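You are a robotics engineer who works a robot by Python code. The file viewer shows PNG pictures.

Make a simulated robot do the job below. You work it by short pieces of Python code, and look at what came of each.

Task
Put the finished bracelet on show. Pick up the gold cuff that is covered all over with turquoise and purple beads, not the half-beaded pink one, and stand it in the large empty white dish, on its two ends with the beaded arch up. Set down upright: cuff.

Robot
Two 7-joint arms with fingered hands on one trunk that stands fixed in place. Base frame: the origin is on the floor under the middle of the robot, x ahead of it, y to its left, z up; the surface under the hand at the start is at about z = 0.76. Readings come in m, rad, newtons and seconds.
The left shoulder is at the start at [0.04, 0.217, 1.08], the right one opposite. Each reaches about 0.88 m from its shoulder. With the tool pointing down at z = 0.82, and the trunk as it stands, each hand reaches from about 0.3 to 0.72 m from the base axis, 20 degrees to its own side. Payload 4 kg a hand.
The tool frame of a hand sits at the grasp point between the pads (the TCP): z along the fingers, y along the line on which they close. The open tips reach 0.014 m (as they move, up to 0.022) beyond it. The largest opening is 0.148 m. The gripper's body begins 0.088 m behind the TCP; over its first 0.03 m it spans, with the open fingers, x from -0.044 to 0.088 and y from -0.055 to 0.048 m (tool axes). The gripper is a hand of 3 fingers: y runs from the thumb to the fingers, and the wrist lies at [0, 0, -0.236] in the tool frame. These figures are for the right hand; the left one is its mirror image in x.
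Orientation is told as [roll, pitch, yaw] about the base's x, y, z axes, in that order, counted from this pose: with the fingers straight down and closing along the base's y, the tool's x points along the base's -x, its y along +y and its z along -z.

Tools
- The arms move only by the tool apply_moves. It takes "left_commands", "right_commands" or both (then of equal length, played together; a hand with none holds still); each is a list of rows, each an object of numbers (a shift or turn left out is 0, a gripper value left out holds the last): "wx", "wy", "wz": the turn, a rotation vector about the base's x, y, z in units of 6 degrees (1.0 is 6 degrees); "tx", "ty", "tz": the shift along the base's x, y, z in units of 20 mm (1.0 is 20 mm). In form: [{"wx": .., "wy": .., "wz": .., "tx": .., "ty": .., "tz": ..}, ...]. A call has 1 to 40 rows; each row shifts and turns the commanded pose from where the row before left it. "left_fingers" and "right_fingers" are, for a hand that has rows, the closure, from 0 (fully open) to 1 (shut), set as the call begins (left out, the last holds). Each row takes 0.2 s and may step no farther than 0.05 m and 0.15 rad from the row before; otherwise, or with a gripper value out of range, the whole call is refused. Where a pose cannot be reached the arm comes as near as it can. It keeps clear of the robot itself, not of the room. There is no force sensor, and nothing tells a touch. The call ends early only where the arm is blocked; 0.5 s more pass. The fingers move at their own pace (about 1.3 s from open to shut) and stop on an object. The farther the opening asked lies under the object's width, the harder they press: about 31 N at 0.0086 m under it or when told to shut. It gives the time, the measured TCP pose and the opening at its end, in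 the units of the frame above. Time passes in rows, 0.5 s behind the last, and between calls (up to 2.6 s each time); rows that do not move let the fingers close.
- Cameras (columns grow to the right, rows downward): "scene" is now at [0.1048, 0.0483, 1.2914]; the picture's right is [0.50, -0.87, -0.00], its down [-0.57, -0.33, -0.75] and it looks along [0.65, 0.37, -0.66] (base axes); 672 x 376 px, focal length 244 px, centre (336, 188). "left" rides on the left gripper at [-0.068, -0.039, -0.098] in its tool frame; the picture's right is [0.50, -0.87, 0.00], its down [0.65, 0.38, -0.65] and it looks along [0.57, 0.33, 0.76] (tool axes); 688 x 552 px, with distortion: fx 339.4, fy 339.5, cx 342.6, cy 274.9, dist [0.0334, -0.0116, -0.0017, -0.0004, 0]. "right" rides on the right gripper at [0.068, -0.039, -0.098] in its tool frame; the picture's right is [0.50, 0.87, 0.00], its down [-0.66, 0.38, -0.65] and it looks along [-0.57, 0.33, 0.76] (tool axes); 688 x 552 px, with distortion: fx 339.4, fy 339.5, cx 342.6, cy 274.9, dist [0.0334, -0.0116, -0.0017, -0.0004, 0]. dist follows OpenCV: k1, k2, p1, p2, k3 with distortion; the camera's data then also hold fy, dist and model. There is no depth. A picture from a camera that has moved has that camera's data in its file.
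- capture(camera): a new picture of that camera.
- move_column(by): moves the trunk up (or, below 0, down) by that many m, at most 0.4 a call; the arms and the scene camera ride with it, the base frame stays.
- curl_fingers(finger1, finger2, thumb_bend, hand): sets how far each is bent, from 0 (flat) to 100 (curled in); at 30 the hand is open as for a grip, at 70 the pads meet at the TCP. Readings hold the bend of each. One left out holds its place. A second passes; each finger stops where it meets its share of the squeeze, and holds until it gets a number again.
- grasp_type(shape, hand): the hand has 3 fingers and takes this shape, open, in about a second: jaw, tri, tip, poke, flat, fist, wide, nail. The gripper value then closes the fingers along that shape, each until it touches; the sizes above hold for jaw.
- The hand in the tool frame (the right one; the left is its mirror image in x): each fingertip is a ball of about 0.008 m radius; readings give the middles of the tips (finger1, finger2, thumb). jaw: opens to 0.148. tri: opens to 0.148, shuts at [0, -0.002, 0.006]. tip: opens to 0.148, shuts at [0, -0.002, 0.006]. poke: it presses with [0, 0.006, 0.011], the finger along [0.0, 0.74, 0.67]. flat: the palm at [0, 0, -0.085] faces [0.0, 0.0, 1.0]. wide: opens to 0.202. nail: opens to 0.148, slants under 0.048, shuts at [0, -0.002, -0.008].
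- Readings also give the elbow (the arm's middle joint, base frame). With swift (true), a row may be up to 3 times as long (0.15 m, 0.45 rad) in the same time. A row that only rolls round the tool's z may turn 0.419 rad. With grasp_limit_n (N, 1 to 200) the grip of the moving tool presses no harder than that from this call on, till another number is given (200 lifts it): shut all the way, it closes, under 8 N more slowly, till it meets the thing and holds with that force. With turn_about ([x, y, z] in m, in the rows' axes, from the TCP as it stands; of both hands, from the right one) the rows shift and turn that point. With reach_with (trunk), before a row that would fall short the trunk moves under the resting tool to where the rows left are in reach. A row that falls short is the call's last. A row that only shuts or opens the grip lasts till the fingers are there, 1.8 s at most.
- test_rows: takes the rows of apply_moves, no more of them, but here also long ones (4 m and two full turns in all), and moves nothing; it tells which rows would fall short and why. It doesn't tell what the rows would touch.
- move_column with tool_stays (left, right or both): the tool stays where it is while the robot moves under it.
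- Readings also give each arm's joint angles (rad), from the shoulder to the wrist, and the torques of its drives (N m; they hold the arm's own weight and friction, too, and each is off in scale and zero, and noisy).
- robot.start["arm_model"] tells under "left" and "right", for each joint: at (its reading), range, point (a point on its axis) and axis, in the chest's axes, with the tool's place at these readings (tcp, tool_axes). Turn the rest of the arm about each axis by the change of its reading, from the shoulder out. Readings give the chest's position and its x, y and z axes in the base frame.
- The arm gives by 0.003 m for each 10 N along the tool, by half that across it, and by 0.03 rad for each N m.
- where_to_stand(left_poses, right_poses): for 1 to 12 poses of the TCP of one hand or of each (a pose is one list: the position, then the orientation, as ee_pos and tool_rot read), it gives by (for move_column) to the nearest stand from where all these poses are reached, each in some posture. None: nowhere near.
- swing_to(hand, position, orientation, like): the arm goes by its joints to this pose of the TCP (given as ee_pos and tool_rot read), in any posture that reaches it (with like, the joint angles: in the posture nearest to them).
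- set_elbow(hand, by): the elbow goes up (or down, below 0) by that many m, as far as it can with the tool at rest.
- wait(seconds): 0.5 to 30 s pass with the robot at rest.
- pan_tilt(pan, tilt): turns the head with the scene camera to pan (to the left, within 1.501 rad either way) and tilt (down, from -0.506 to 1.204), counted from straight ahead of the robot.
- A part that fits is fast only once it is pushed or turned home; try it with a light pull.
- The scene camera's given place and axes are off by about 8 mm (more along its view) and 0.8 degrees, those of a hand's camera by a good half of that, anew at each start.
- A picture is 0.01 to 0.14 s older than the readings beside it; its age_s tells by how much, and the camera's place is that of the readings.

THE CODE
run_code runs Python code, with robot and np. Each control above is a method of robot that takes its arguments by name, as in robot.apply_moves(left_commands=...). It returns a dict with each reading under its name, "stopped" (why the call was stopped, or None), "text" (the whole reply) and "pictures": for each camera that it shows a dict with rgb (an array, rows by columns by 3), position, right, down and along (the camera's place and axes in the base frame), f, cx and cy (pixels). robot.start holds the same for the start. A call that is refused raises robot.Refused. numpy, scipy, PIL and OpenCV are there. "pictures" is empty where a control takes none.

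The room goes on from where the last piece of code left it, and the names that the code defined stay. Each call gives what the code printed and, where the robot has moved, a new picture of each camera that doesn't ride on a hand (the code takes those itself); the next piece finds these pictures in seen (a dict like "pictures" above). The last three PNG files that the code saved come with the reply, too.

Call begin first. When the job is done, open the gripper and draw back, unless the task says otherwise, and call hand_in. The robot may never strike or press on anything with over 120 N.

Request:
begin()

```text
The code runs in /workdir/runs/start0.
time_s: 0.0
left_ee_pos: [0.3683, 0.4028, 1.078]
left_tool_rot: [-0.001, 0.001, -0.001]
left_opening: 0.1479
left_shape: jaw
left_bend: [30.0, 30.0, 30.0]
left_fingertips: [[-0.0708, 0.0411, 0.0058], [0.0708, 0.0409, 0.0056], [0.0, -0.0822, 0.006]]
left_joint angles: [-0.08, 2.416, 0.117, 1.848, -1.237, 1.627, -1.782]
left_joint torques: [7.57, 10.96, 4.14, -4.15, -0.09, -0.04, -0.05]
left_elbow: [0.0921, 0.4557, 1.3498]
right_ee_pos: [0.4899, 0.0725, 1.0771]
right_tool_rot: [0.0, 0.001, 0.001]
right_opening: 0.1479
right_shape: jaw
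right_bend: [30.0, 30.0, 30.0]
right_fingertips: [[0.071, 0.0411, 0.006], [-0.0711, 0.0403, 0.0059], [0.0011, -0.0819, 0.0064]]
right_joint angles: [2.107, -0.044, -1.665, 1.117, -1.756, 2.101, 2.023]
right_joint torques: [14.66, 2.85, 2.62, -2.1, -0.2, -0.11, -0.04]
right_elbow: [0.3542, -0.1727, 1.2653]
trunk travel left (down, up): [-0.25, 0.256]
chest position: [0.0045, 0.0027, 1.0784]
chest axes: [[1.0, -0.0002, -0.0038], [0.0002, 1.0, -0.0019], [0.0038, 0.0019, 1.0]]
head pan, tilt: [0.52, 0.719]
at 0 s; pictures: scene
```

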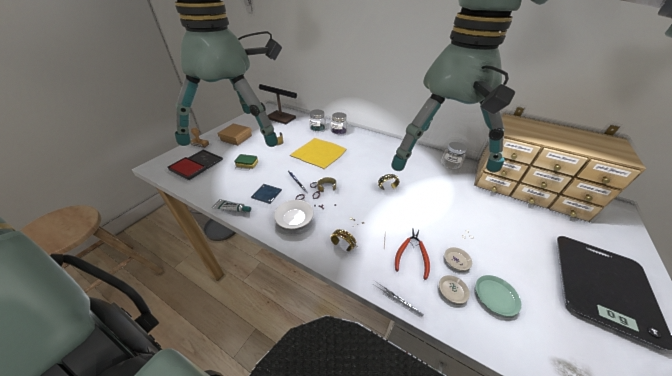

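```python
from PIL import Image
import cv2
print(robot.start.keys())
print(robot.start["arm_model"])
def save(p,name,scale=1,crop=None):
    im=Image.fromarray(np.array(p['rgb']).astype(np.uint8))
    if crop: im=im.crop(crop)
    if scale!=1: im=im.resize((int(im.width*scale),int(im.height*scale)),Image.LANCZOS)
    im.save(name)
def cap(c):
    r=robot.capture(camera=c)
    return r['pictures'][c]
ps=cap('scene'); pl=cap('left'); pr=cap('right')
save(ps,'s.png',4,(200,110,540,330)); save(pl,'l.png',1.5); save(pr,'r.png',1.5)
for p in (ps,pl,pr): print({k:v for k,v in p.items() if k!='rgb'})
```

```text
dict_keys(['stopped', 'text', 'time_s', 'left_ee_pos', 'left_tool_rot', 'left_opening', 'left_shape', 'left_bend', 'left_fingertips', 'left_joint angles', 'left_joint torques', 'left_elbow', 'right_ee_pos', 'right_tool_rot', 'right_opening', 'right_shape', 'right_bend', 'right_fingertips', 'right_joint angles', 'right_joint torques', 'right_elbow', 'trunk travel left (down, up)', 'chest position', 'chest axes', 'head pan, tilt', 'pictures', 'arm_model'])
{'left': {'at': [-0.08011, 2.41554, 0.11729, 1.84795, -1.23726, 1.62612, -1.78216], 'range': [[-1.15192, 2.96706], [-0.40143, 2.56563], [-2.56563, 2.56563], [0.03491, 2.51327], [-2.86234, 2.86234], [-2.86234, 2.86234], [-3.00197, 3.00197]], 'point': [[0.0359, 0.1443, 0.0012], [0.0359, 0.2145, 0.0014], [0.0422, 0.2871, 0.0832], [0.0867, 0.4538, 0.2742], [0.1803, 0.4486, 0.2778], [0.3583, 0.3985, 0.2395], [0.3587, 0.3986, 0.1845]], 'axis': [[0.0, -1.0, -0.0019], [0.9971, 0.0002, -0.0762], [-0.057, -0.6625, -0.7469], [0.0665, 0.7439, -0.665], [-0.9425, 0.2655, 0.2028], [-0.1847, 0.8455, 0.501], [-0.007, -0.0025, 1.0]], 'slides': [False, False, False, False, False, False, False], 'tcp': [0.36, 0.3991, 0.0038], 'tool_axes':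 [[-1.0, 0.0005, -0.007], [0.0005, 1.0, 0.0025], [0.007, 0.0025, -1.0]]}, 'right': {'at': [2.10731, -0.04363, -1.66539, 1.11649, -1.75598, 2.10085, 2.02371], 'range': [[-1.15192, 2.96706], [-0.40143, 2.56563], [-2.56563, 2.56563], [0.03491, 2.51327], [-2.86234, 2.86234], [-2.86234, 2.86234], [-3.00197, 3.00197]], 'point': [[0.0359, -0.1485, 0.0007], [0.0359, -0.2187, 0.0005], [0.1298, -0.214, 0.0569], [0.3492, -0.1732, 0.1852], [0.4065, -0.104, 0.2124], [0.4794, 0.0684, 0.2378], [0.4797, 0.0686, 0.1828]], 'axis': [[0.0, -1.0, -0.0019], [0.5144, 0.0017, -0.8575], [0.8567, 0.0427, 0.514], [-0.5157, 0.0928, 0.8518], [0.3862, 0.9126, 0.1344], [-0.3756, 0.7806, -0.4996], [0.0058, 0.0035, -1.0]], 'slides': [False, False, False, False, False, False, False], 'tcp': [0.4808, 0.0692, 0.0021], 'tool_axes': [[-1.0, 0.0005, -0.0058], [0.0004, 1.0, 0.0035], [0.0058, 0.0035, -1.0]]}}
{'position': array([0.1048, 0.0483, 1.2914]), 'right': array([ 4.972e-01, -8.677e-01, -2.000e-04]), 'down': array([-0.5741, -0.3288, -0.7499]), 'along': array([ 0.6506,  0.3729, -0.6615]), 'f': 244.0, 'cx': 336.0, 'cy': 188.0, 'age_s': 0.025}
{'position': array([0.4373, 0.3638, 1.1763]), 'right': array([-4.996e-01, -8.663e-01,  1.000e-04]), 'down': array([-0.656 ,  0.3784,  0.6531]), 'along': array([-0.5657,  0.3261, -0.7573]), 'f': 339.4, 'cx': 342.6, 'cy': 274.9, 'fy': 339.5, 'dist': array([ 0.0334, -0.0116, -0.0017, -0.0004,  0.    ]), 'model': 'radial', 'age_s': 0.037}
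{'position': array([0.4213, 0.0345, 1.175 ]), 'right': array([-4.983e-01,  8.670e-01, -1.000e-04]), 'down': array([0.657 , 0.3777, 0.6525]), 'along': array([ 0.5657,  0.3251, -0.7578]), 'f': 339.4, 'cx': 342.6, 'cy': 274.9, 'fy': 339.5, 'dist': array([ 0.0334, -0.0116, -0.0017, -0.0004,  0.    ]), 'model': 'radial', 'age_s': 0.045}
at 0 s; pictures: s.png, l.png, r.png
```

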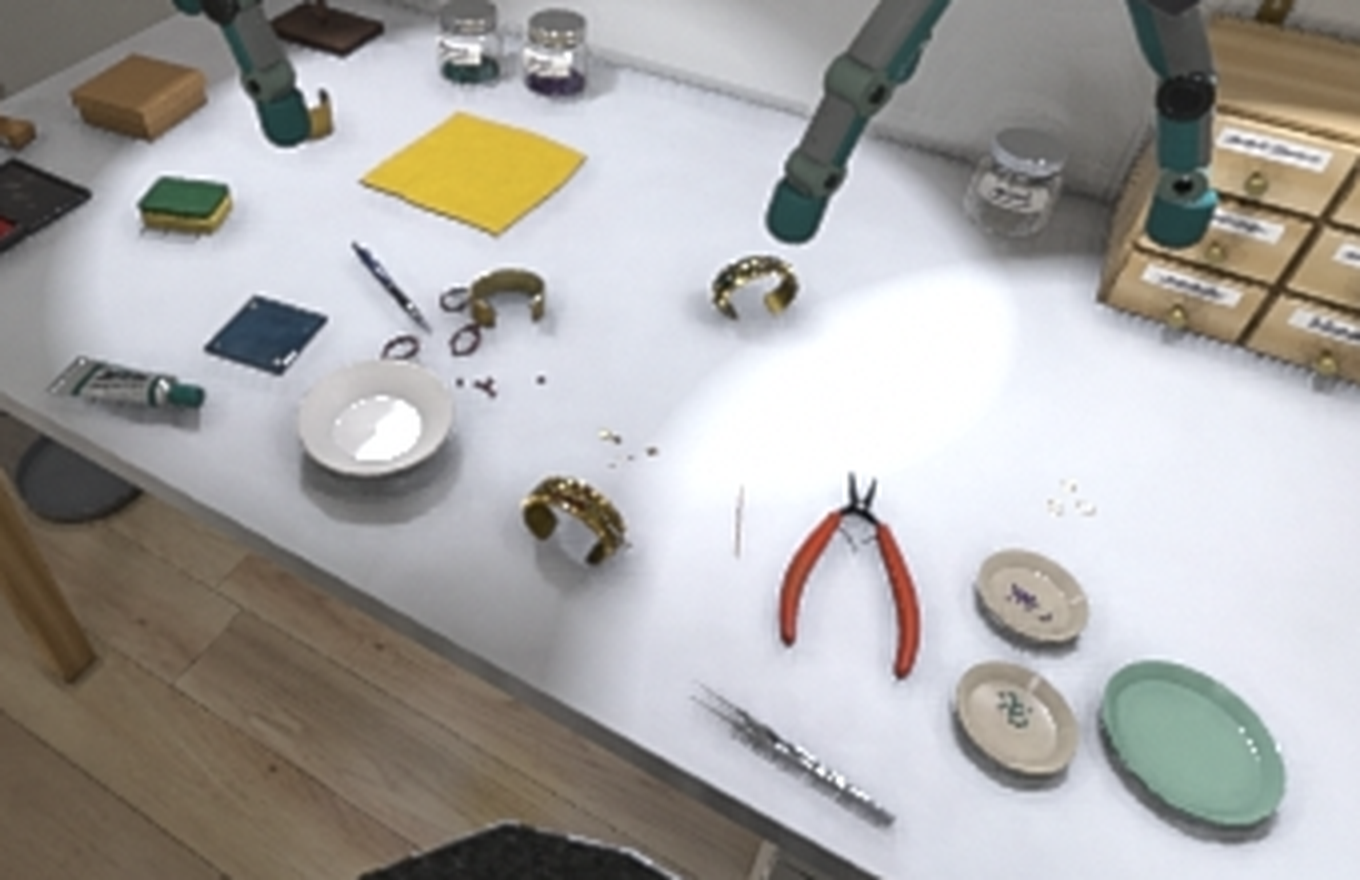

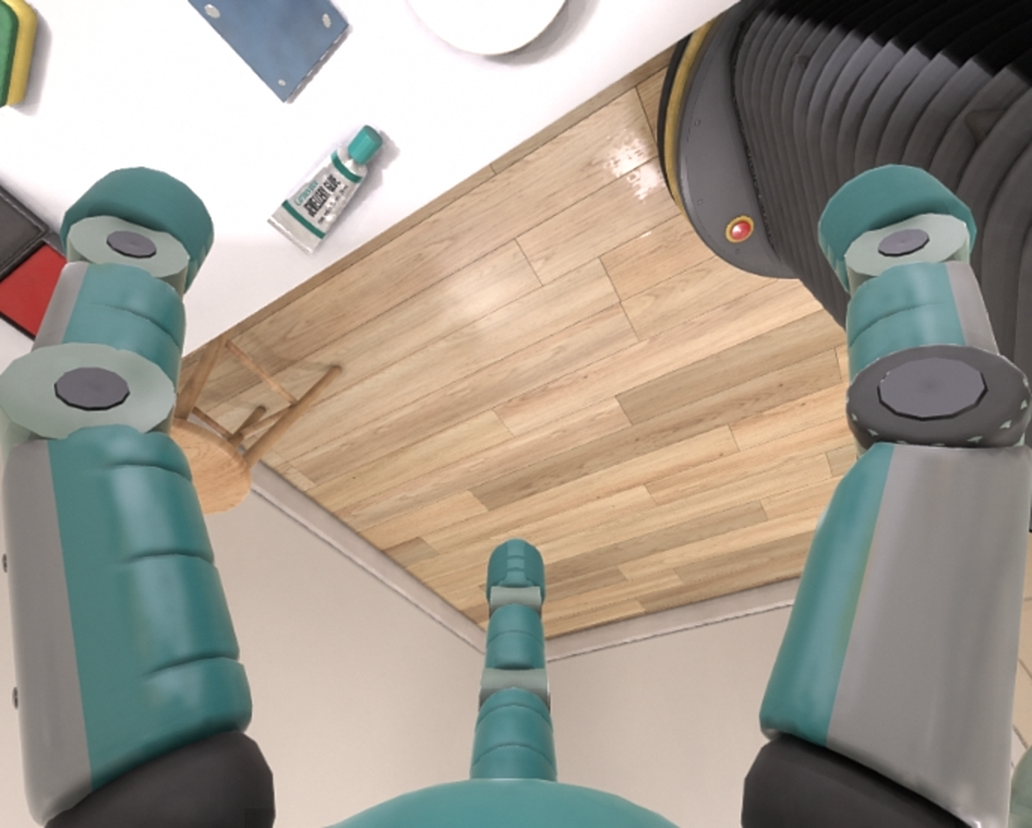

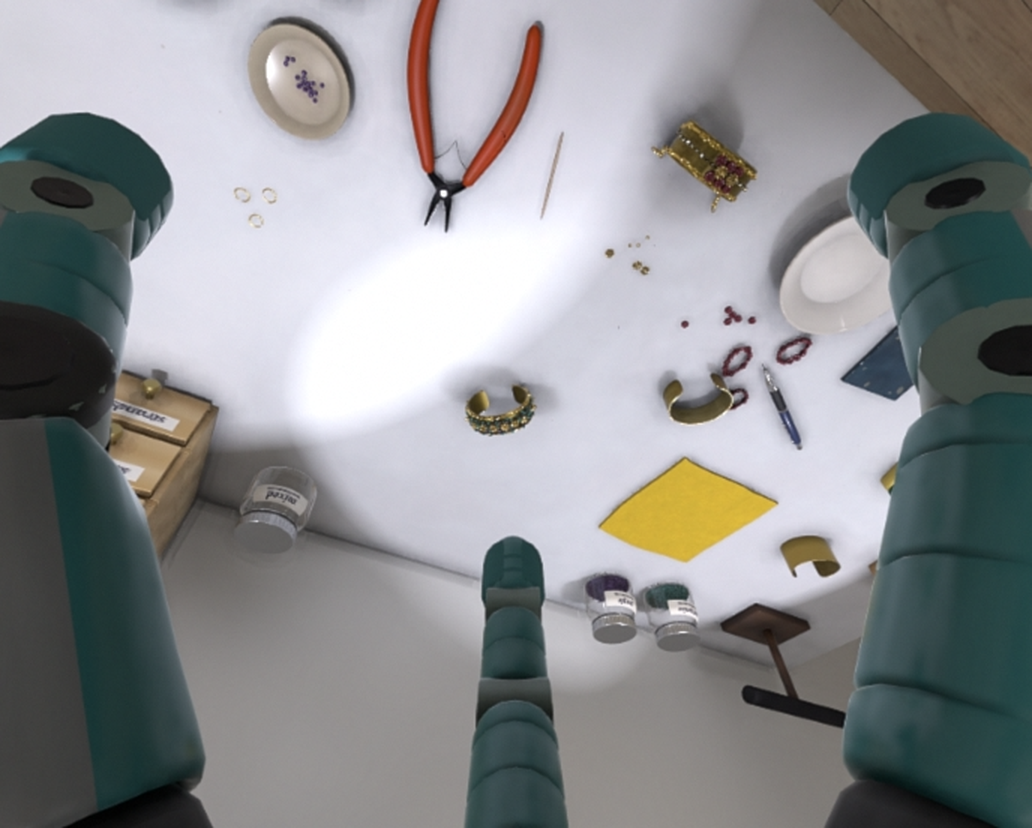

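```python
def ray(p,u,v):
    if 'dist' in p and p.get('dist') is not None:
        K=np.array([[p['f'],0,p['cx']],[0,p['fy'],p['cy']],[0,0,1]])
        x,y=cv2.undistortPoints(np.array([[[u,v]]],float),K,np.array(p['dist'],float))[0,0]
    else:
        x=(u-p['cx'])/p['f']; y=(v-p['cy'])/p['f']
    d=np.array(p['along'])+x*np.array(p['right'])+y*np.array(p['down'])
    return np.array(p['position']),d/np.linalg.norm(d)
def onz(p,u,v,z=0.76):
    o,d=ray(p,u,v); return o+d*(z-o[2])/d[2]
def proj(p,P):
    P=np.atleast_2d(P)-np.array(p['position'])
    c=np.stack([P@p['right'],P@p['down'],P@p['along']],1)
    if 'dist' in p:
        K=np.array([[p['f'],0,p['cx']],[0,p['fy'],p['cy']],[0,0,1]])
        return cv2.projectPoints(c,np.zeros(3),np.zeros(3),K,np.array(p['dist'],float))[0][:,0]
    return c[:,:2]/c[:,2:]*p['f']+[p['cx'],p['cy']]
def tri(obs):
    A=np.zeros((3,3));b=np.zeros(3)
    for p,u,v in obs:
        o,d=ray(p,u,v);M=np.eye(3)-np.outer(d,d);A+=M;b+=M@o
    X=np.linalg.solve(A,b)
    return X,[np.round(proj(p,X)[0]-[u,v],1) for p,u,v in obs]
print('beaded',onz(ps,388,183),onz(pr,333,272))
print('pink',onz(ps,343,241),onz(pr,470,108))
print('dish',onz(ps,294,215,0.78),onz(pr,565,178,0.78))
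print('tri yellow', tri([(ps,200+497/4,110+235/4),(pr,686/1.5,458/1.5)]))
print('tri yellow', tri([(ps,200+586/4,110+157/4),(pr,599/1.5,526/1.5)]))
print('tri pick', tri([(ps,200+738/4,110+556/4),(pr,562/1.5,132/1.5)]))
save(pr,'r1.png',10,(293,237,373,307)); save(pr,'r2.png',10,(425,68,515,148)); save(ps,'s1.png',16,(363,161,413,201))
```

```text
beaded [0.73665265 0.20843159 0.76      ] [0.73345001 0.196154   0.76      ]
pink [0.45298555 0.22658674 0.76      ] [0.4453084  0.21356066 0.76      ]
dish [0.44929958 0.38207325 0.78      ] [0.44618593 0.36171263 0.78      ]
tri yellow (array([0.70370743, 0.43852505, 0.74896927]), [array([0.6, 1.4]), array([1.5, 2.9])])
tri yellow (array([0.8787332 , 0.43918203, 0.73571233]), [array([0.5, 1.3]), array([1.1, 2.6])])
tri pick (array([0.48206326, 0.11570657, 0.76092446]), [array([2.2, 1.4]), array([4.7, 3.9])])
at 0 s; pictures: r1.png, r2.png, s1.png
```

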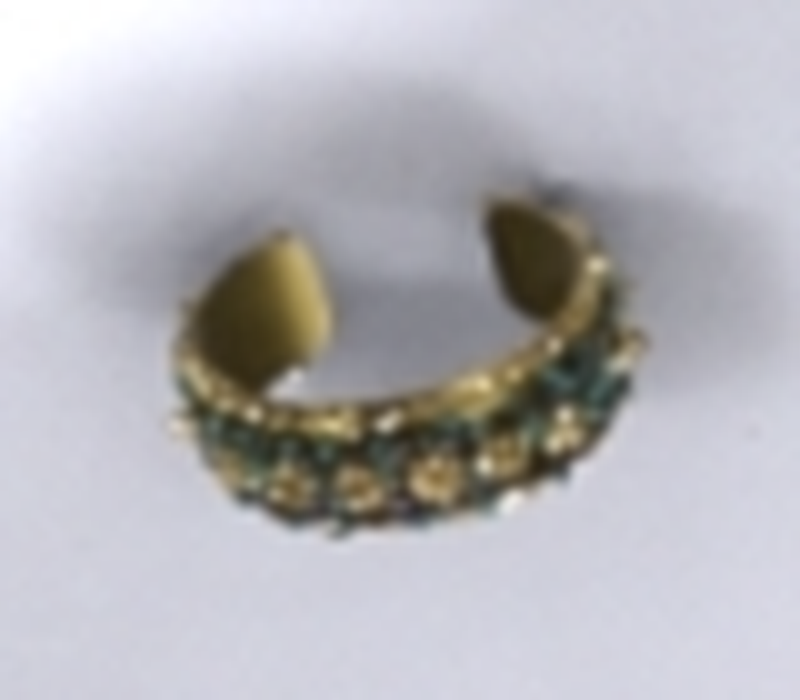

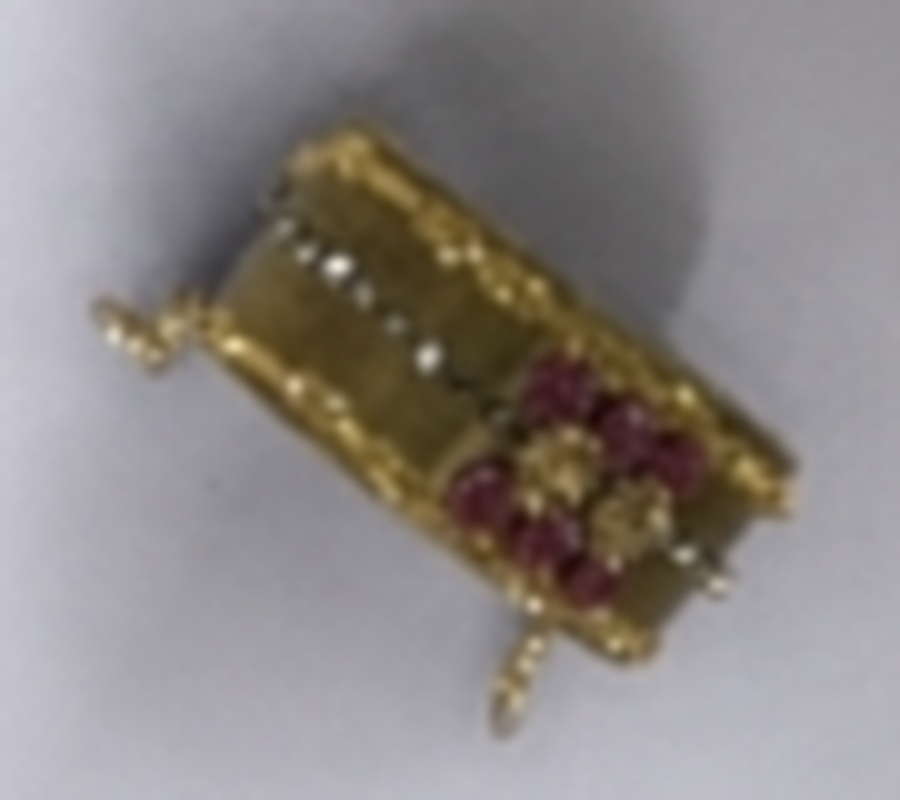

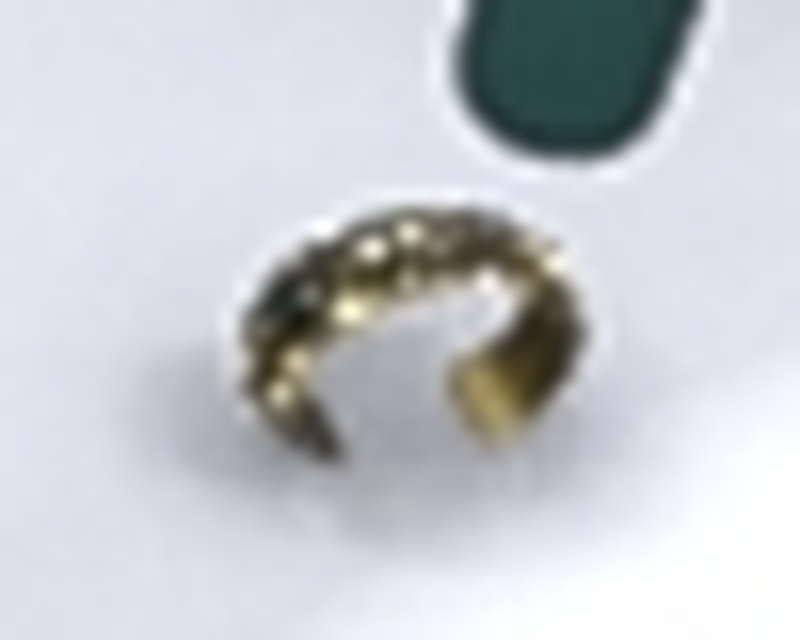

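```python
from scipy.spatial.transform import Rotation as Rot
R0=np.diag([-1.,1,-1])
def rpy2R(r): return Rot.from_euler('xyz',r).as_matrix()@R0
def R2rpy(R): return Rot.from_matrix(R@R0).as_euler('xyz')
state=dict(robot.start)
def upd(r):
    global state
    for k,v in r.items():
        if k not in('pictures','text'): state[k]=v
    if r.get('stopped'): print('STOPPED',r['stopped'])
    return r
def pose(h): return np.array(state[h+'_ee_pos']),rpy2R(state[h+'_tool_rot'])
def mkrows(p0,Ra,p1,Rb,step=0.03,astep=0.1,n=None):
    dp=np.array(p1)-p0; w=Rot.from_matrix(Rb@Ra.T).as_rotvec()
    if n is None: n=max(1,int(np.ceil(max(np.linalg.norm(dp)/step,np.linalg.norm(w)/astep))))
    t=dp/n/0.02; a=np.degrees(w)/n/6
    return [dict(tx=float(t[0]),ty=float(t[1]),tz=float(t[2]),wx=float(a[0]),wy=float(a[1]),wz=float(a[2])) for _ in range(n)]
def show(h):
    print(h,'pos',state[h+'_ee_pos'],'rot',state[h+'_tool_rot'],'open',state[h+'_opening'],'bend',state[h+'_bend'],'q',state[h+'_joint angles'],'elbow',state[h+'_elbow'])
def goto(h,p1,Rb=None,step=0.03,astep=0.1,**kw):
    p0,Ra=pose(h)
    if Rb is None: Rb=Ra
    rows=mkrows(p0,Ra,p1,Rb,step,astep)
    while rows:
        r=upd(robot.apply_moves(**{h+'_commands':rows[:40]},**kw)); rows=rows[40:]
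        if r.get('stopped'): break
    show(h); return r
def test(h,p1,Rb=None):
    p0,Ra=pose(h)
    if Rb is None: Rb=Ra
    r=robot.test_rows(**{h+'_commands':mkrows(p0,Ra,p1,Rb,0.04,0.12)}); print(r['text']); return r
for c in (0.3,0.5,0.6,0.7,0.8,0.9):
    r=upd(robot.apply_moves(left_commands=[{}],left_fingers=c))
    print(c,r['left_opening'],r['left_bend'],r['left_fingertips'])
    if c==0.8: 
        p1=cap('left'); p2=cap('scene')
print(r['text'])
save(p1,'l.png',1.2); save(p2,'s.png',5,(140,0,340,180))
```

```text
0.3 0.1019 [42.0, 42.0, 43.0] [[-0.0515, 0.0299, 0.006], [0.051, 0.0299, 0.0064], [-0.0009, -0.0595, 0.0061]]
0.5 0.0729 [50.0, 50.0, 50.0] [[-0.0396, 0.0217, 0.0057], [0.0376, 0.0218, 0.0063], [0.0001, -0.0448, 0.0058]]
0.6 0.0584 [54.0, 54.0, 54.0] [[-0.0327, 0.0199, 0.0058], [0.0318, 0.0177, 0.006], [0.0001, -0.0376, 0.0063]]
0.7 0.043 [59.0, 58.0, 58.0] [[-0.0251, 0.0157, 0.006], [0.025, 0.0146, 0.0059], [-0.0008, -0.0301, 0.0065]]
0.8 0.0277 [63.0, 63.0, 63.0] [[-0.0184, 0.0112, 0.0058], [0.0177, 0.0108, 0.0051], [0.0003, -0.0227, 0.0062]]
0.9 0.015 [68.0, 68.0, 66.0] [[-0.0114, 0.0059, 0.0054], [0.0108, 0.0057, 0.0036], [0.0001, -0.0144, 0.0049]]
time_s: 8.9
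left_ee_pos: [0.3668, 0.4013, 1.0786]
left_tool_rot: [-0.001, 0.002, -0.001]
left_opening: 0.015
left_shape: jaw
left_bend: [68.0, 68.0, 66.0]
left_fingertips: [[-0.0114, 0.0059, 0.0054], [0.0108, 0.0057, 0.0036], [0.0001, -0.0144, 0.0049]]
left_joint angles: [-0.077, 2.417, 0.119, 1.848, -1.234, 1.632, -1.784]
left_joint torques: [7.55, 11.01, 4.02, -4.3, -0.08, -0.04, -0.05]
left_elbow: [0.0912, 0.4551, 1.3537]
right_ee_pos: [0.4896, 0.0728, 1.077]
right_tool_rot: [-0.002, 0.003, 0.001]
right_opening: 0.1479
right_shape: jaw
right_bend: [30.0, 30.0, 30.0]
right_fingertips: [[0.071, 0.0411, 0.006], [-0.0711, 0.0403, 0.0059], [0.0011, -0.0819, 0.0064]]
right_joint angles: [2.107, -0.045, -1.667, 1.115, -1.756, 2.101, 2.023]
right_joint torques: [14.7, 2.56, 2.73, -2.16, -0.21, -0.09, -0.03]
right_elbow: [0.3549, -0.1702, 1.265]
left joints allow a turn about the tool's z of: [1.222, -4.887]
trunk travel left (down, up): [-0.25, 0.256]
chest position: [0.0045, 0.0027, 1.0784]
chest axes: [[1.0, 0.0, -0.0038], [0.0, 1.0, -0.0019], [0.0038, 0.0019, 1.0]]
head pan, tilt: [0.52, 0.719]
at 9 s; pictures: scene, l.png, s.png
```

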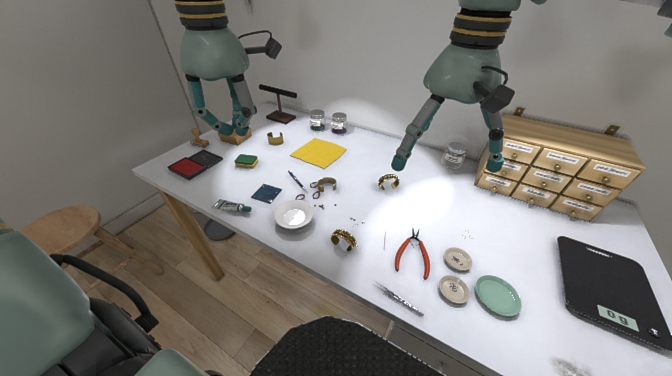

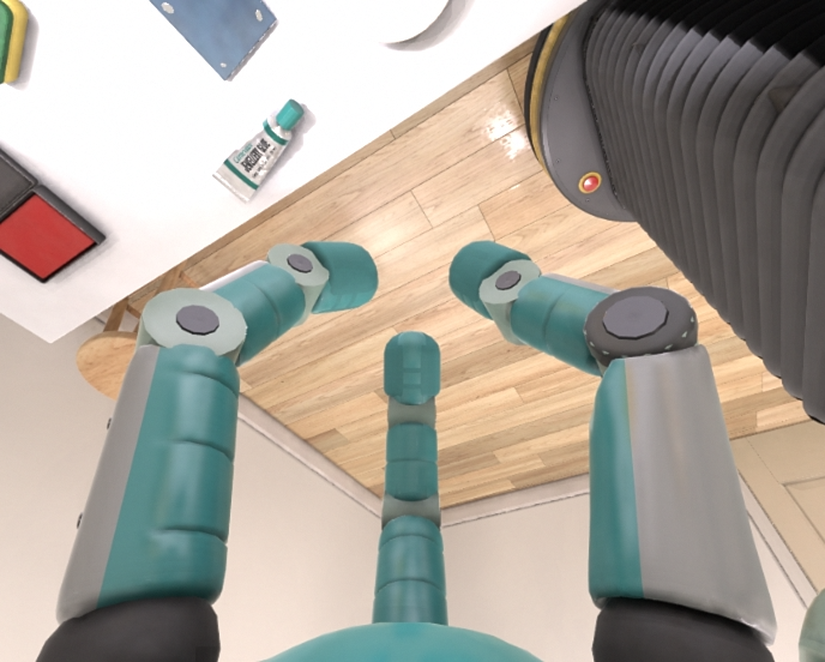

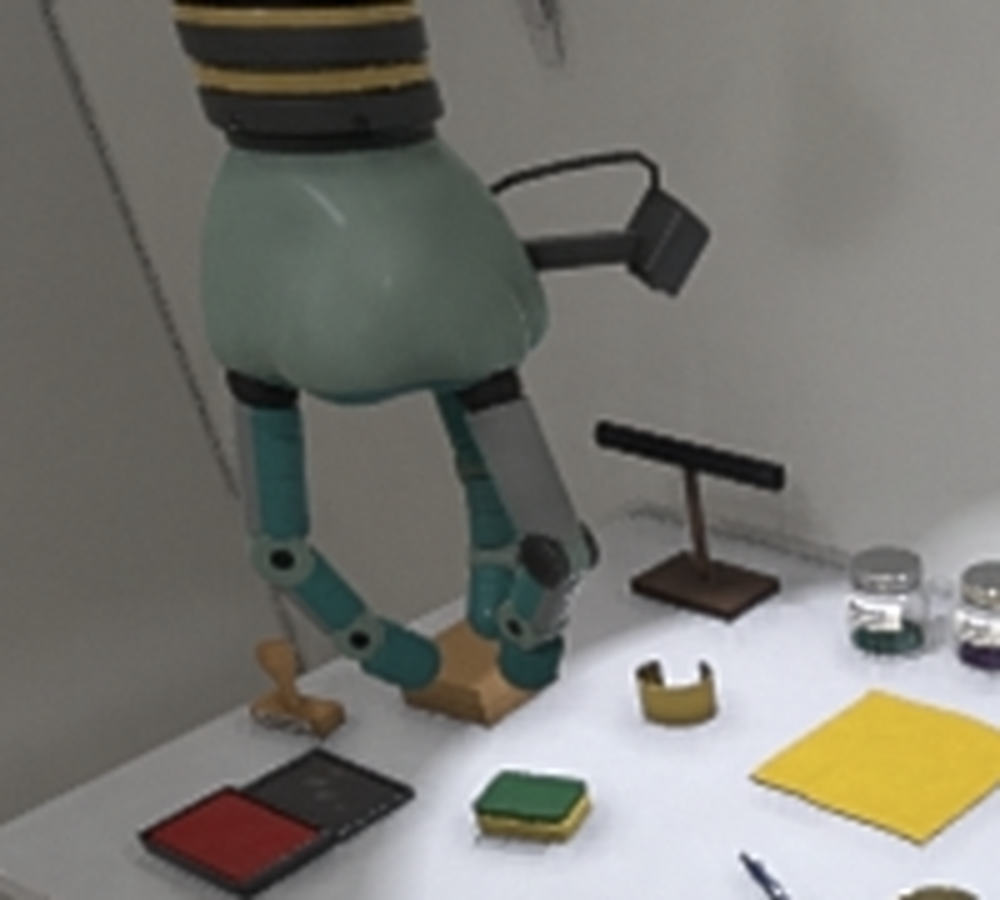

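```python
ims=[]
for sh in ('tri','tip','nail'):
    r=upd(robot.grasp_type(shape=sh,hand='left'))
    for c in (0.5,0.8):
        r=upd(robot.apply_moves(left_commands=[{}],left_fingers=c))
        print(sh,c,r['left_opening'],r['left_bend'],r['left_fingertips'])
    p2=cap('scene'); ims.append(np.array(p2['rgb'])[40:160,170:290])
r=upd(robot.grasp_type(shape='jaw',hand='left'))
show('left')
Image.fromarray(np.hstack(ims).astype(np.uint8)).resize((1440,480),Image.LANCZOS).save('s.png')
```

```text
tri 0.5 0.0728 [51.0, 51.0, 50.0] [[-0.0384, 0.0221, 0.0064], [0.0379, 0.0217, 0.0064], [0.0, -0.0465, 0.0064]]
tri 0.8 0.0274 [68.0, 67.0, 62.0] [[-0.0117, 0.0073, 0.0029], [0.0125, 0.008, 0.003], [-0.0002, -0.0191, 0.0035]]
tip 0.5 0.074 [50.0, 50.0, 50.0] [[-0.0383, 0.022, 0.006], [0.0392, 0.0217, 0.0054], [0.0014, -0.0445, 0.0059]]
tip 0.8 0.0258 [70.0, 70.0, 64.0] [[-0.0085, 0.0043, 0.0006], [0.0096, 0.0066, 0.0013], [-0.0002, -0.0151, 0.0031]]
nail 0.5 0.0738 [50.0, 50.0, 50.0] [[-0.0373, 0.0223, 0.0065], [0.0385, 0.0221, 0.0057], [0.0, -0.0451, 0.0063]]
nail 0.8 0.0307 [67.0, 67.0, 55.0] [[-0.0197, 0.0111, -0.0084], [0.0203, 0.0117, -0.0078], [0.0008, -0.0225, -0.008]]
left pos [0.3668, 0.4013, 1.0786] rot [-0.001, 0.002, -0.001] open 0.1424 bend [31.0, 31.0, 32.0] q [-0.077, 2.417, 0.119, 1.848, -1.234, 1.632, -1.784] elbow [0.0912, 0.4551, 1.3537]
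at 23 s; pictures: scene, s.png
```

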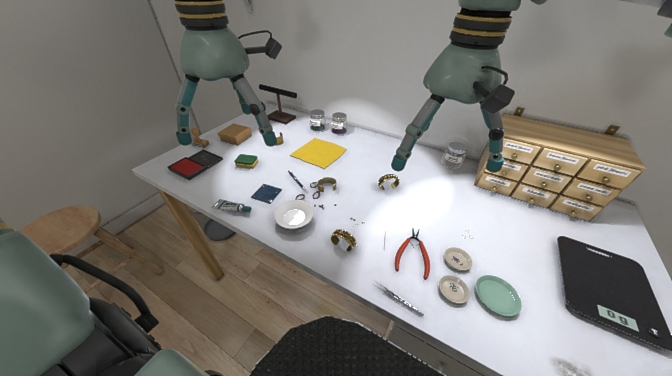

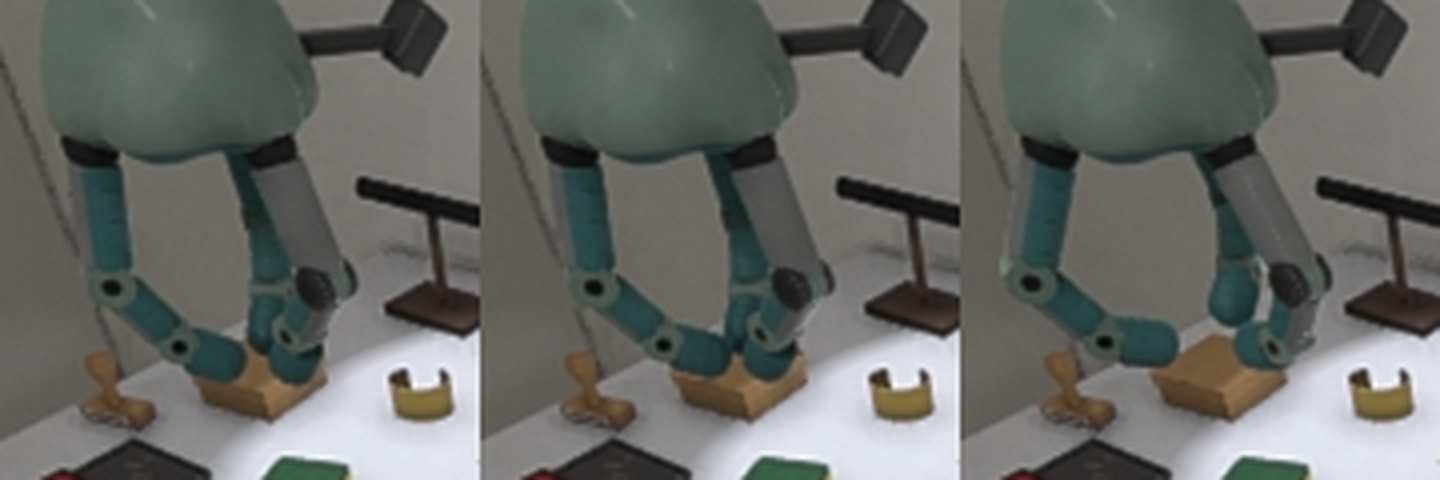

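```python
test('right',[0.56,0.10,0.92],rpy2R([0,0,0]))
print(robot.where_to_stand(left_poses=[[0.735,0.2,0.80,0,0,0]])['text'])
for pit in (-0.15,-0.25,-0.35):
    print(pit,robot.where_to_stand(left_poses=[[0.735,0.2,0.80,0,pit,0]])['text'])
```

```text
every row is in reach
right fingertips at the last pose, as now bent (base frame): [[0.487, 0.14, 0.915], [0.629, 0.14, 0.915], [0.558, 0.017, 0.915]]
by: None
-0.15 by: None
-0.25 by: None
-0.35 by: None
at 23 s; pictures: scene
```

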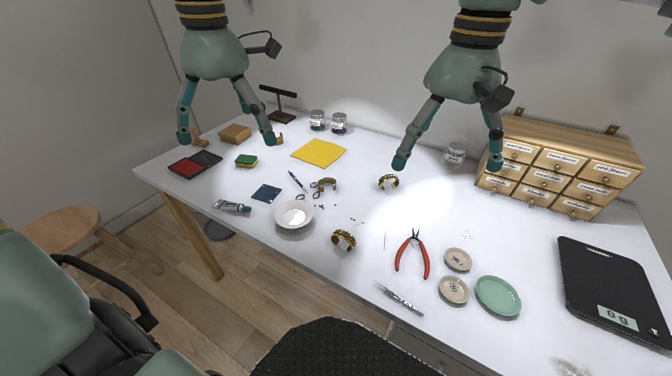

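```python
goto('right',[0.56,0.10,0.92],rpy2R([0,0,0]))
prA=cap('right'); save(prA,'r.png',1.5)
uv=proj(prA,[0.735,0.2,0.78])[0]; print(uv)
u,v=uv.astype(int); save(prA,'r1.png',7,(u-70,v-60,u+70,v+60))
for pit in (-0.3,-0.4,-0.5,-0.6):
    print(pit,[robot.where_to_stand(left_poses=[[0.735,0.2,0.80]+list(map(float,R2rpy(Rot.from_euler('y',pit).as_matrix()@rpy2R([0,0,yaw]))))])['text'] for yaw in (-0.9,0,0.9,2.2,3.1,-2.2)])
```

```text
right pos [0.5578, 0.1, 0.9198] rot [0.0, -0.001, -0.001] open 0.1479 bend [30.0, 30.0, 30.0] q [1.806, -0.166, -1.759, 0.897, -1.843, 1.866, 2.016] elbow [0.3883, -0.1275, 1.1582]
[342.69365287 328.5882793 ]
-0.3 ['by: None', 'by: None', 'by: None', 'by: None', 'by: None', 'by: None']
-0.4 ['by: 0.0', 'by: 0.0', 'by: 0.0', 'by: 0.0', 'by: 0.0', 'by: 0.0']
-0.5 ['by: 0.0', 'by: 0.0', 'by: 0.0', 'by: 0.0', 'by: 0.0', 'by: 0.0']
-0.6 ['by: -0.1', 'by: -0.1', 'by: -0.1', 'by: -0.1', 'by: -0.1', 'by: -0.1']
at 26 s; pictures: scene, r.png, r1.png
```

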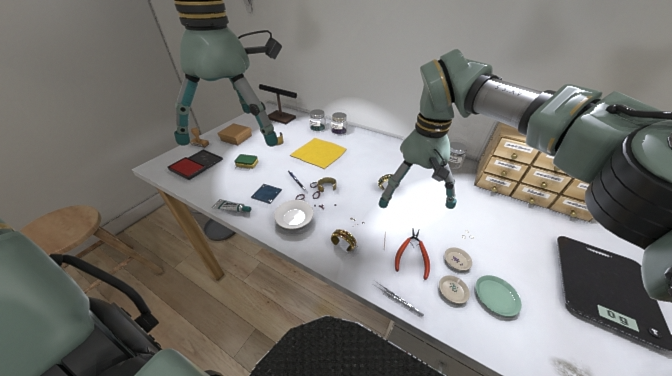

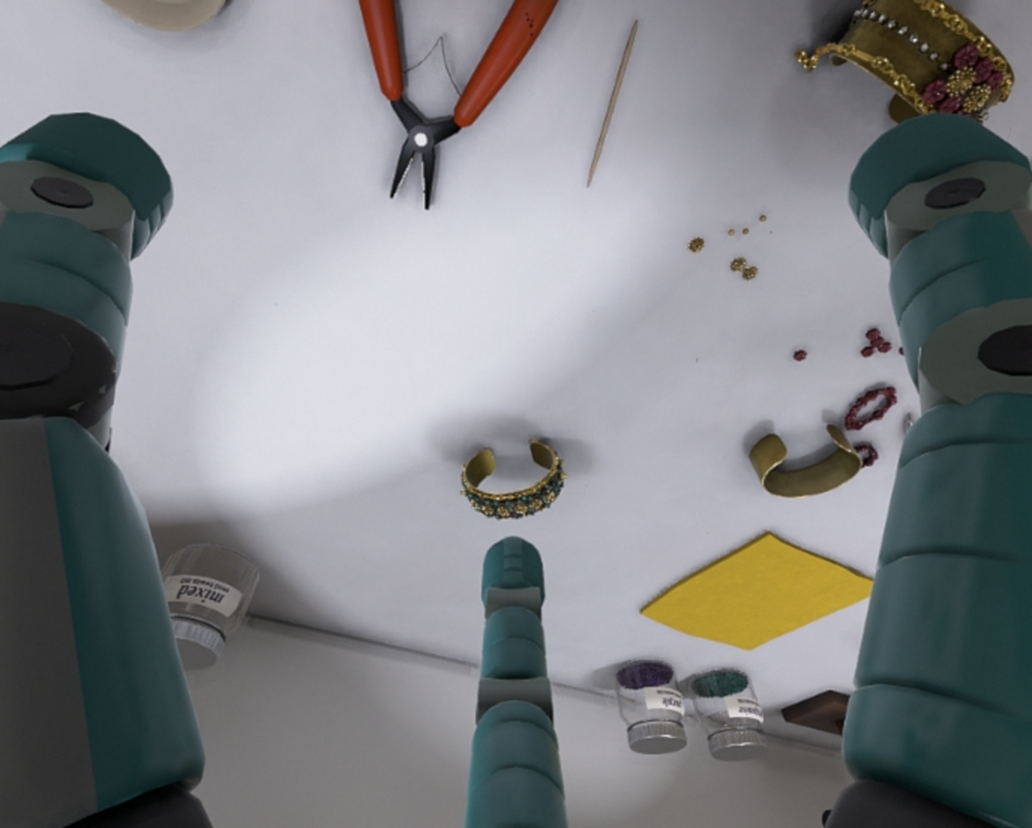

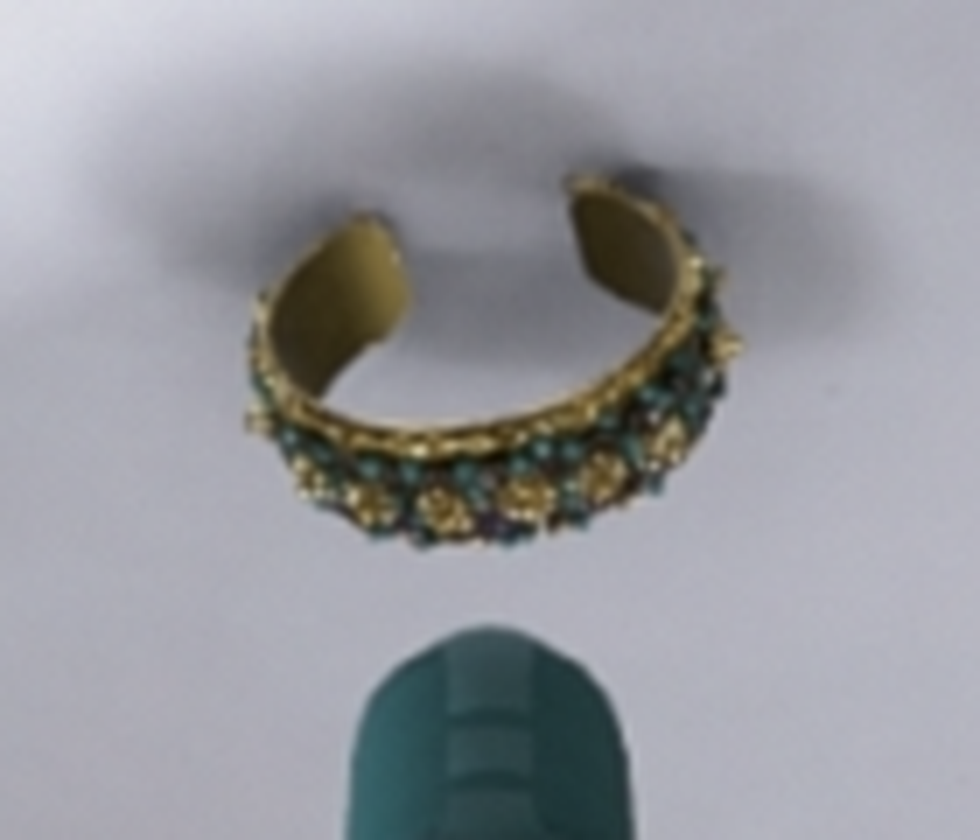

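```python
s=1.5
def P(u,v,s=1.5): return ((u+.5)/s-.5,(v+.5)/s-.5)
print('pick tip',tri([(pr,*P(542,218)),(prA,*P(588,186))]))
print('pick end',tri([(pr,*P(562,132)),(prA,*P(637,20))]))
print('bead',tri([(pr,*P(685,324)),(prA,*P(800,355))]))
print('gbead',tri([(pr,*P(609,253)),(prA,*P(696,244))]))
print('yellow',tri([(pr,*P(686,458)),(prA,*P(769,532))]))
print('yellow',tri([(pr,*P(599,526)),(prA,*P(640,610))]))
def C(u,v,o,s): return (o[0]+(u+.5)/s-.5,o[1]+(v+.5)/s-.5)
oA=(u-70,v-60); o0=(293,237)
print('flower',tri([(pr,*C(435,478,o0,10)),(prA,*C(527,497,oA,7))]))
print('flower',tri([(pr,*C(363,487,o0,10)),(prA,*C(445,508,oA,7))]))
print('flower',tri([(pr,*C(503,455,o0,10)),(prA,*C(602,478,oA,7))]))
print('flowerL',tri([(pr,*C(182,425,o0,10)),(prA,*C(258,418,oA,7))]))
print('flowerR',tri([(pr,*C(630,347,o0,10)),(prA,*C(728,347,oA,7))]))
print('endL',tri([(pr,*C(285,232,o0,10)),(prA,*C(365,215,oA,7))]))
print('endR',tri([(pr,*C(495,197,o0,10)),(prA,*C(580,180,oA,7))]))
```

```text
pick tip (array([0.54097089, 0.12931154, 0.75907209]), [array([0.1, 0.1]), array([-0.1, -0.1])])
pick end (array([0.48039964, 0.10791255, 0.76791085]), [array([0.2, 0.1]), array([-0.3, -0.2])])
bead (array([0.55600257, 0.29355702, 0.76447979]), [array([0., 0.]), array([0., 0.])])
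gbead (array([0.53504046, 0.19042137, 0.76790352]), [array([ 0., -0.]), array([0. , 0.1])])
yellow (array([0.69182459, 0.42026541, 0.76001093]), [array([ 0.1, -0.1]), array([-0.1,  0.1])])
yellow (array([0.84560363, 0.40822615, 0.76137742]), [array([ 0.1, -0.1]), array([-0.1,  0.1])])
flower (array([0.71034855, 0.19010739, 0.81457703]), [array([ 0.2, -0. ]), array([-0.3,  0.1])])
flower (array([0.71631283, 0.18117946, 0.81580561]), [array([-0.1,  0. ]), array([ 0.1, -0. ])])
flower (array([0.70032705, 0.19571122, 0.81612983]), [array([ 0.3, -0.1]), array([-0.4,  0.1])])
flowerL (array([0.73735193, 0.16114828, 0.79301126]), [array([0.1, 0. ]), array([-0.1, -0. ])])
flowerR (array([0.69002002, 0.21112842, 0.79381441]), [array([ 0.2, -0.1]), array([-0.2,  0.1])])
endL (array([0.7129368 , 0.16465103, 0.77089237]), [array([ 0.1, -0. ]), array([-0.1,  0. ])])
endR (array([0.69325913, 0.18983218, 0.76809121]), [array([ 0., -0.]), array([0., 0.])])
at 26 s; pictures: none, as the robot has not moved
```

```python
print('cabinet',onz(ps,476,186),onz(ps,592,222))
goto('right',[0.50,-0.02,0.98],rpy2R([0,0,0.2]))
goto('right',[0.50,-0.16,0.98],rpy2R([0,0,0.4]))
def Rtilt(yaw,az,t):
    # tool leaning so that fingers point towards azimuth az by angle t
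    ax=np.array([np.sin(az),-np.cos(az),0.])
    return Rot.from_rotvec(ax*t).as_matrix()@rpy2R([0,0,yaw])
Rg=Rtilt(np.radians(133),np.radians(5),np.radians(17)); print(Rg)
test('left',[0.45,0.37,0.98],rpy2R([0,0,np.radians(133)]))
test('left',[0.68,0.187,0.90],Rg)
```

```text
cabinet [ 0.86734911 -0.05082295  0.76      ] [ 0.86233218 -0.35624024  0.76      ]
right pos [0.499, -0.0217, 0.9801] rot [0.005, 0.002, 0.2] open 0.1479 bend [30.0, 30.0, 30.0] q [1.953, 0.246, -1.705, 1.51, -1.805, 1.888, 2.004] elbow [0.3768, -0.2791, 1.2103]
right pos [0.5007, -0.1602, 0.981] rot [0.0, -0.006, 0.403] open 0.1479 bend [30.0, 30.0, 30.0] q [2.009, 0.574, -1.791, 1.676, -1.815, 1.887, 1.623] elbow [0.3344, -0.3896, 1.2132]
[[ 0.65519925 -0.6970524   0.29125914]
 [-0.73369832 -0.67899739  0.02548187]
 [ 0.180002   -0.23039205 -0.95630476]]
every row is in reach
left fingertips at the last pose, as now bent (base frame): [[0.373, 0.394, 0.976], [0.469, 0.29, 0.976], [0.511, 0.426, 0.976]]
left hand would fall short: row 17, 18, 19, 20 (row 17: joint 1, 2 at its end (1 is at the shoulder); short by 0.012 m and 0.052 rad; another posture of the arm reaches the last pose; with reach_with the robot looks for a place from which the rows are in reach)
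left fingertips at the last pose, as now bent (base frame): [[0.608, 0.213, 0.874], [0.701, 0.108, 0.899], [0.74, 0.244, 0.915]]
at 29 s; pictures: scene
```

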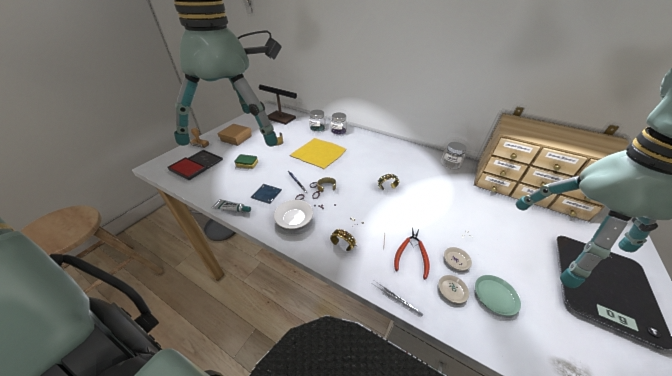

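```python
from scipy.optimize import least_squares
AM=robot.start['arm_model']
def fk(h,q,full=False):
    m=AM[h]; T=np.eye(4); pts=[]
    for i in range(7):
        a=np.array(m['axis'][i]); a=a/np.linalg.norm(a); p=np.array(m['point'][i])
        pts.append((T@np.r_[p,1])[:3])
        Ri=Rot.from_rotvec(a*(q[i]-m['at'][i])).as_matrix(); Ti=np.eye(4); Ti[:3,:3]=Ri; Ti[:3,3]=p-Ri@p
        T=T@Ti
    Cx=np.array(state['chest axes']).T; c=np.array(state['chest position'])
    pos=c+Cx@(T@np.r_[m['tcp'],1])[:3]; R=Cx@T[:3,:3]@np.array(m['tool_axes']).T
    if full: return pos,R,[c+Cx@p for p in pts]
    return pos,R
def ik(h,p,R,q0,w=0.02):
    rg=np.array(AM[h]['range'])
    def f(q):
        a,b=fk(h,q); return np.r_[(a-p)*10,Rot.from_matrix(b@R.T).as_rotvec()*2,w*(q-q0)]
    s=least_squares(f,np.clip(q0,rg[:,0]+.02,rg[:,1]-.02),bounds=(rg[:,0]+.01,rg[:,1]-.01)); a,b,pts=fk(h,s.x,True)
    return s.x,np.linalg.norm(a-p),np.linalg.norm(Rot.from_matrix(b@R.T).as_rotvec()),pts[3]
np.set_printoptions(precision=4,suppress=True)
print(fk('right',state['right_joint angles'])[0],state['right_ee_pos'])
rng=np.random.default_rng(0); rg=np.array(AM['left']['range'])
for k in range(14):
    q0=rng.uniform(rg[:,0],rg[:,1])*0.7
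    q,e,ea,el=ik('left',np.array([0.713,0.187,0.812]),Rg,q0,0.003)
    q2,e2,ea2,el2=ik('left',np.array([0.447,0.37,0.82]),Rg,q,0.003)
    print(q.round(2),round(e,4),round(ea,3),el.round(2),'|',q2.round(2),round(e2,4),el2.round(2))
```

```text
[ 0.4975 -0.1622  0.9824] [0.5007, -0.1602, 0.981]
[ 1.14  0.07 -0.33  0.9   2.69  2.1   0.24] 0.0 0.0 [0.38 0.23 0.95] | [ 0.51  0.82 -0.15  2.13  2.85  2.8   0.06] 0.0 [0.19 0.48 0.88]
[ 1.29  0.27 -0.98  0.9  -2.85  1.84  0.65] 0.0 0.0 [0.39 0.29 1.  ] | [ 0.89  1.2  -0.84  2.13 -2.58  1.92  0.94] 0.0 [0.17 0.55 1.  ]
[ 1.3  -0.39  1.03  0.89 -0.47 -1.76 -2.24] 0.0 0.0 [0.38 0.1  1.  ] | [ 1.16 -0.39  1.19  2.13 -0.06 -2.48 -2.93] 0.0 [0.36 0.1  0.95]
[ 1.91 -0.36  2.56  1.32 -1.49 -0.65  2.99] 0.0191 0.223 [0.38 0.1  1.17] | [ 2.08 -0.2   2.34  2.13 -1.08 -0.96  2.21] 0.0 [0.37 0.16 1.24]
[ 1.31  0.28 -1.04  0.9  -2.79  1.81  0.68] 0.0 0.0 [0.39 0.29 1.  ] | [ 0.95  1.22 -0.93  2.13 -2.55  1.87  0.98] 0.0 [0.17 0.55 1.01]
[ 1.29  0.27 -0.98  0.9  -2.85  1.84  0.65] 0.0 0.0 [0.39 0.29 1.  ] | [ 0.89  1.2  -0.84  2.13 -2.58  1.92  0.94] 0.0 [0.17 0.55 1.  ]
[ 1.29 -0.38  0.98  0.89 -0.42 -1.78 -2.22] 0.0 0.0 [0.38 0.1  1.  ] | [ 1.16 -0.39  1.19  2.13 -0.06 -2.48 -2.93] 0.0 [0.36 0.1  0.95]
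[ 1.52  0.11 -2.56  0.04 -2.85 -1.63 -2.1 ] 0.0103 0.407 [0.4  0.24 1.04] | [ 1.73  0.7  -2.56  0.67 -2.85 -1.9  -2.21] 0.0914 [0.33 0.44 1.1 ]
[ 1.13  0.05 -0.27  0.89  0.93 -2.11 -1.49] 0.0 0.0 [0.38 0.22 0.95] | [ 0.68  1.09 -0.55  2.13  1.86 -2.14 -0.9 ] 0.0 [0.17 0.53 0.96]
[ 1.14  0.09 -0.38  0.89  1.02 -2.09 -1.45] 0.0 0.0 [0.38 0.24 0.95] | [ 0.71  1.11 -0.59  2.13  1.85 -2.1  -0.92] 0.0 [0.17 0.54 0.96]
[ 1.22  0.21 -0.73  0.89  1.29 -1.96 -1.36] 0.0 0.0 [0.39 0.27 0.98] | [ 0.89  1.2  -0.84  2.13  1.8  -1.92 -0.96] 0.0 [0.17 0.55 1.  ]
[ 1.29  0.27 -0.98  0.89  1.45 -1.85 -1.33] 0.0 0.0 [0.39 0.29 1.  ] | [ 1.06  1.24 -1.07  2.13  1.77 -1.8  -0.98] 0.0 [0.17 0.55 1.02]
[ 1.35  0.3  -1.17  0.9  -2.65  1.74  0.74] 0.0 0.0 [0.39 0.3  1.01] | [ 1.1   1.24 -1.12  2.13 -2.48  1.78  1.05] 0.0 [0.17 0.55 1.03]
[ 1.91 -0.36  2.56  1.32 -1.49 -0.65  2.99] 0.0191 0.223 [0.38 0.1  1.17] | [ 2.08 -0.2   2.34  2.13 -1.08 -0.96  2.21] 0.0 [0.37 0.16 1.24]
at 29 s; pictures: none, as the robot has not moved
```

```python
for tgt,Rr in (([0.713,0.187,0.812],Rg),([0.447,0.37,0.82],Rg),([0.48,0.38,1.02],rpy2R([0,0,np.radians(100)]))):
    q,e,ea,el=ik('left',np.array(tgt),Rr,np.array([1.8,0.8,-1.8,1.5,-2.0,1.6,1.0]),0.003); print(q.round(2),e,ea,el)
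qa=np.array(state['left_joint angles'])
for t in np.linspace(0,1,11):
    p,R,pts=fk('left',qa+(q-qa)*t,True); print(round(t,1),p.round(3),R[:,2].round(2),pts[3].round(2),pts[5].round(2))
```

```text
[ 1.58  0.32 -1.77  0.89 -2.03  1.4   0.97] 7.021546390599192e-07 3.279164080645394e-06 [0.3959 0.3026 1.0759]
[ 1.71  1.26 -1.86  2.13 -2.3   1.48  1.25] 3.6853427925690365e-07 3.178018969747834e-06 [0.1789 0.5542 1.0908]
[ 2.24  0.96 -2.03  1.57 -1.9   2.07  0.02] 5.064490580686509e-07 3.6792635457023033e-06 [0.2303 0.4981 1.2143]
0.0 [0.363 0.4   1.082] [ 0. -0. -1.] [0.09 0.45 1.35] [0.36 0.4  1.32]
0.1 [0.332 0.462 1.078] [ 0.08 -0.09 -0.99] [0.03 0.5  1.31] [0.31 0.48 1.31]
0.2 [0.309 0.501 1.05 ] [ 0.14 -0.2  -0.97] [-0.    0.53  1.26] [0.28 0.55 1.28]
0.3 [0.301 0.515 1.01 ] [ 0.17 -0.32 -0.93] [-0.01  0.56  1.2 ] [0.26 0.59 1.23]
0.4 [0.313 0.507 0.968] [ 0.16 -0.42 -0.89] [-0.    0.57  1.15] [0.27 0.61 1.18]
0.5 [0.339 0.482 0.937] [ 0.13 -0.5  -0.86] [0.03 0.58 1.1 ] [0.31 0.6  1.14]
0.6 [0.372 0.448 0.921] [ 0.06 -0.52 -0.85] [0.08 0.58 1.08] [0.36 0.57 1.12]
0.7 [0.405 0.415 0.922] [-0.   -0.48 -0.87] [0.13 0.57 1.08] [0.41 0.53 1.13]
0.8 [0.436 0.389 0.939] [-0.04 -0.38 -0.92] [0.18 0.55 1.11] [0.45 0.48 1.16]
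0.9 [0.462 0.376 0.971] [-0.04 -0.21 -0.98] [0.22 0.53 1.15] [0.47 0.43 1.2 ]
1.0 [0.48 0.38 1.02] [ 0. -0. -1.] [0.23 0.5  1.21] [0.48 0.38 1.26]
at 29 s; pictures: none, as the robot has not moved
```

```python
r=upd(robot.swing_to(hand='left',position=[0.48,0.38,1.04],orientation=[0,0,float(np.radians(100))],like=[float(x) for x in q]))
show('left'); print(state['chest position'])
L0=cap('left'); save(L0,'l.png',1.5)
```

```text
left pos [0.48, 0.3806, 1.0403] rot [0.0, 0.001, 1.747] open 0.1481 bend [30.0, 30.0, 30.0] q [2.285, 0.946, -2.023, 1.553, -1.913, 2.133, -0.016] elbow [0.2259, 0.4992, 1.2234]
[0.0048, 0.0021, 1.0794]
at 34 s; pictures: scene, l.png
```

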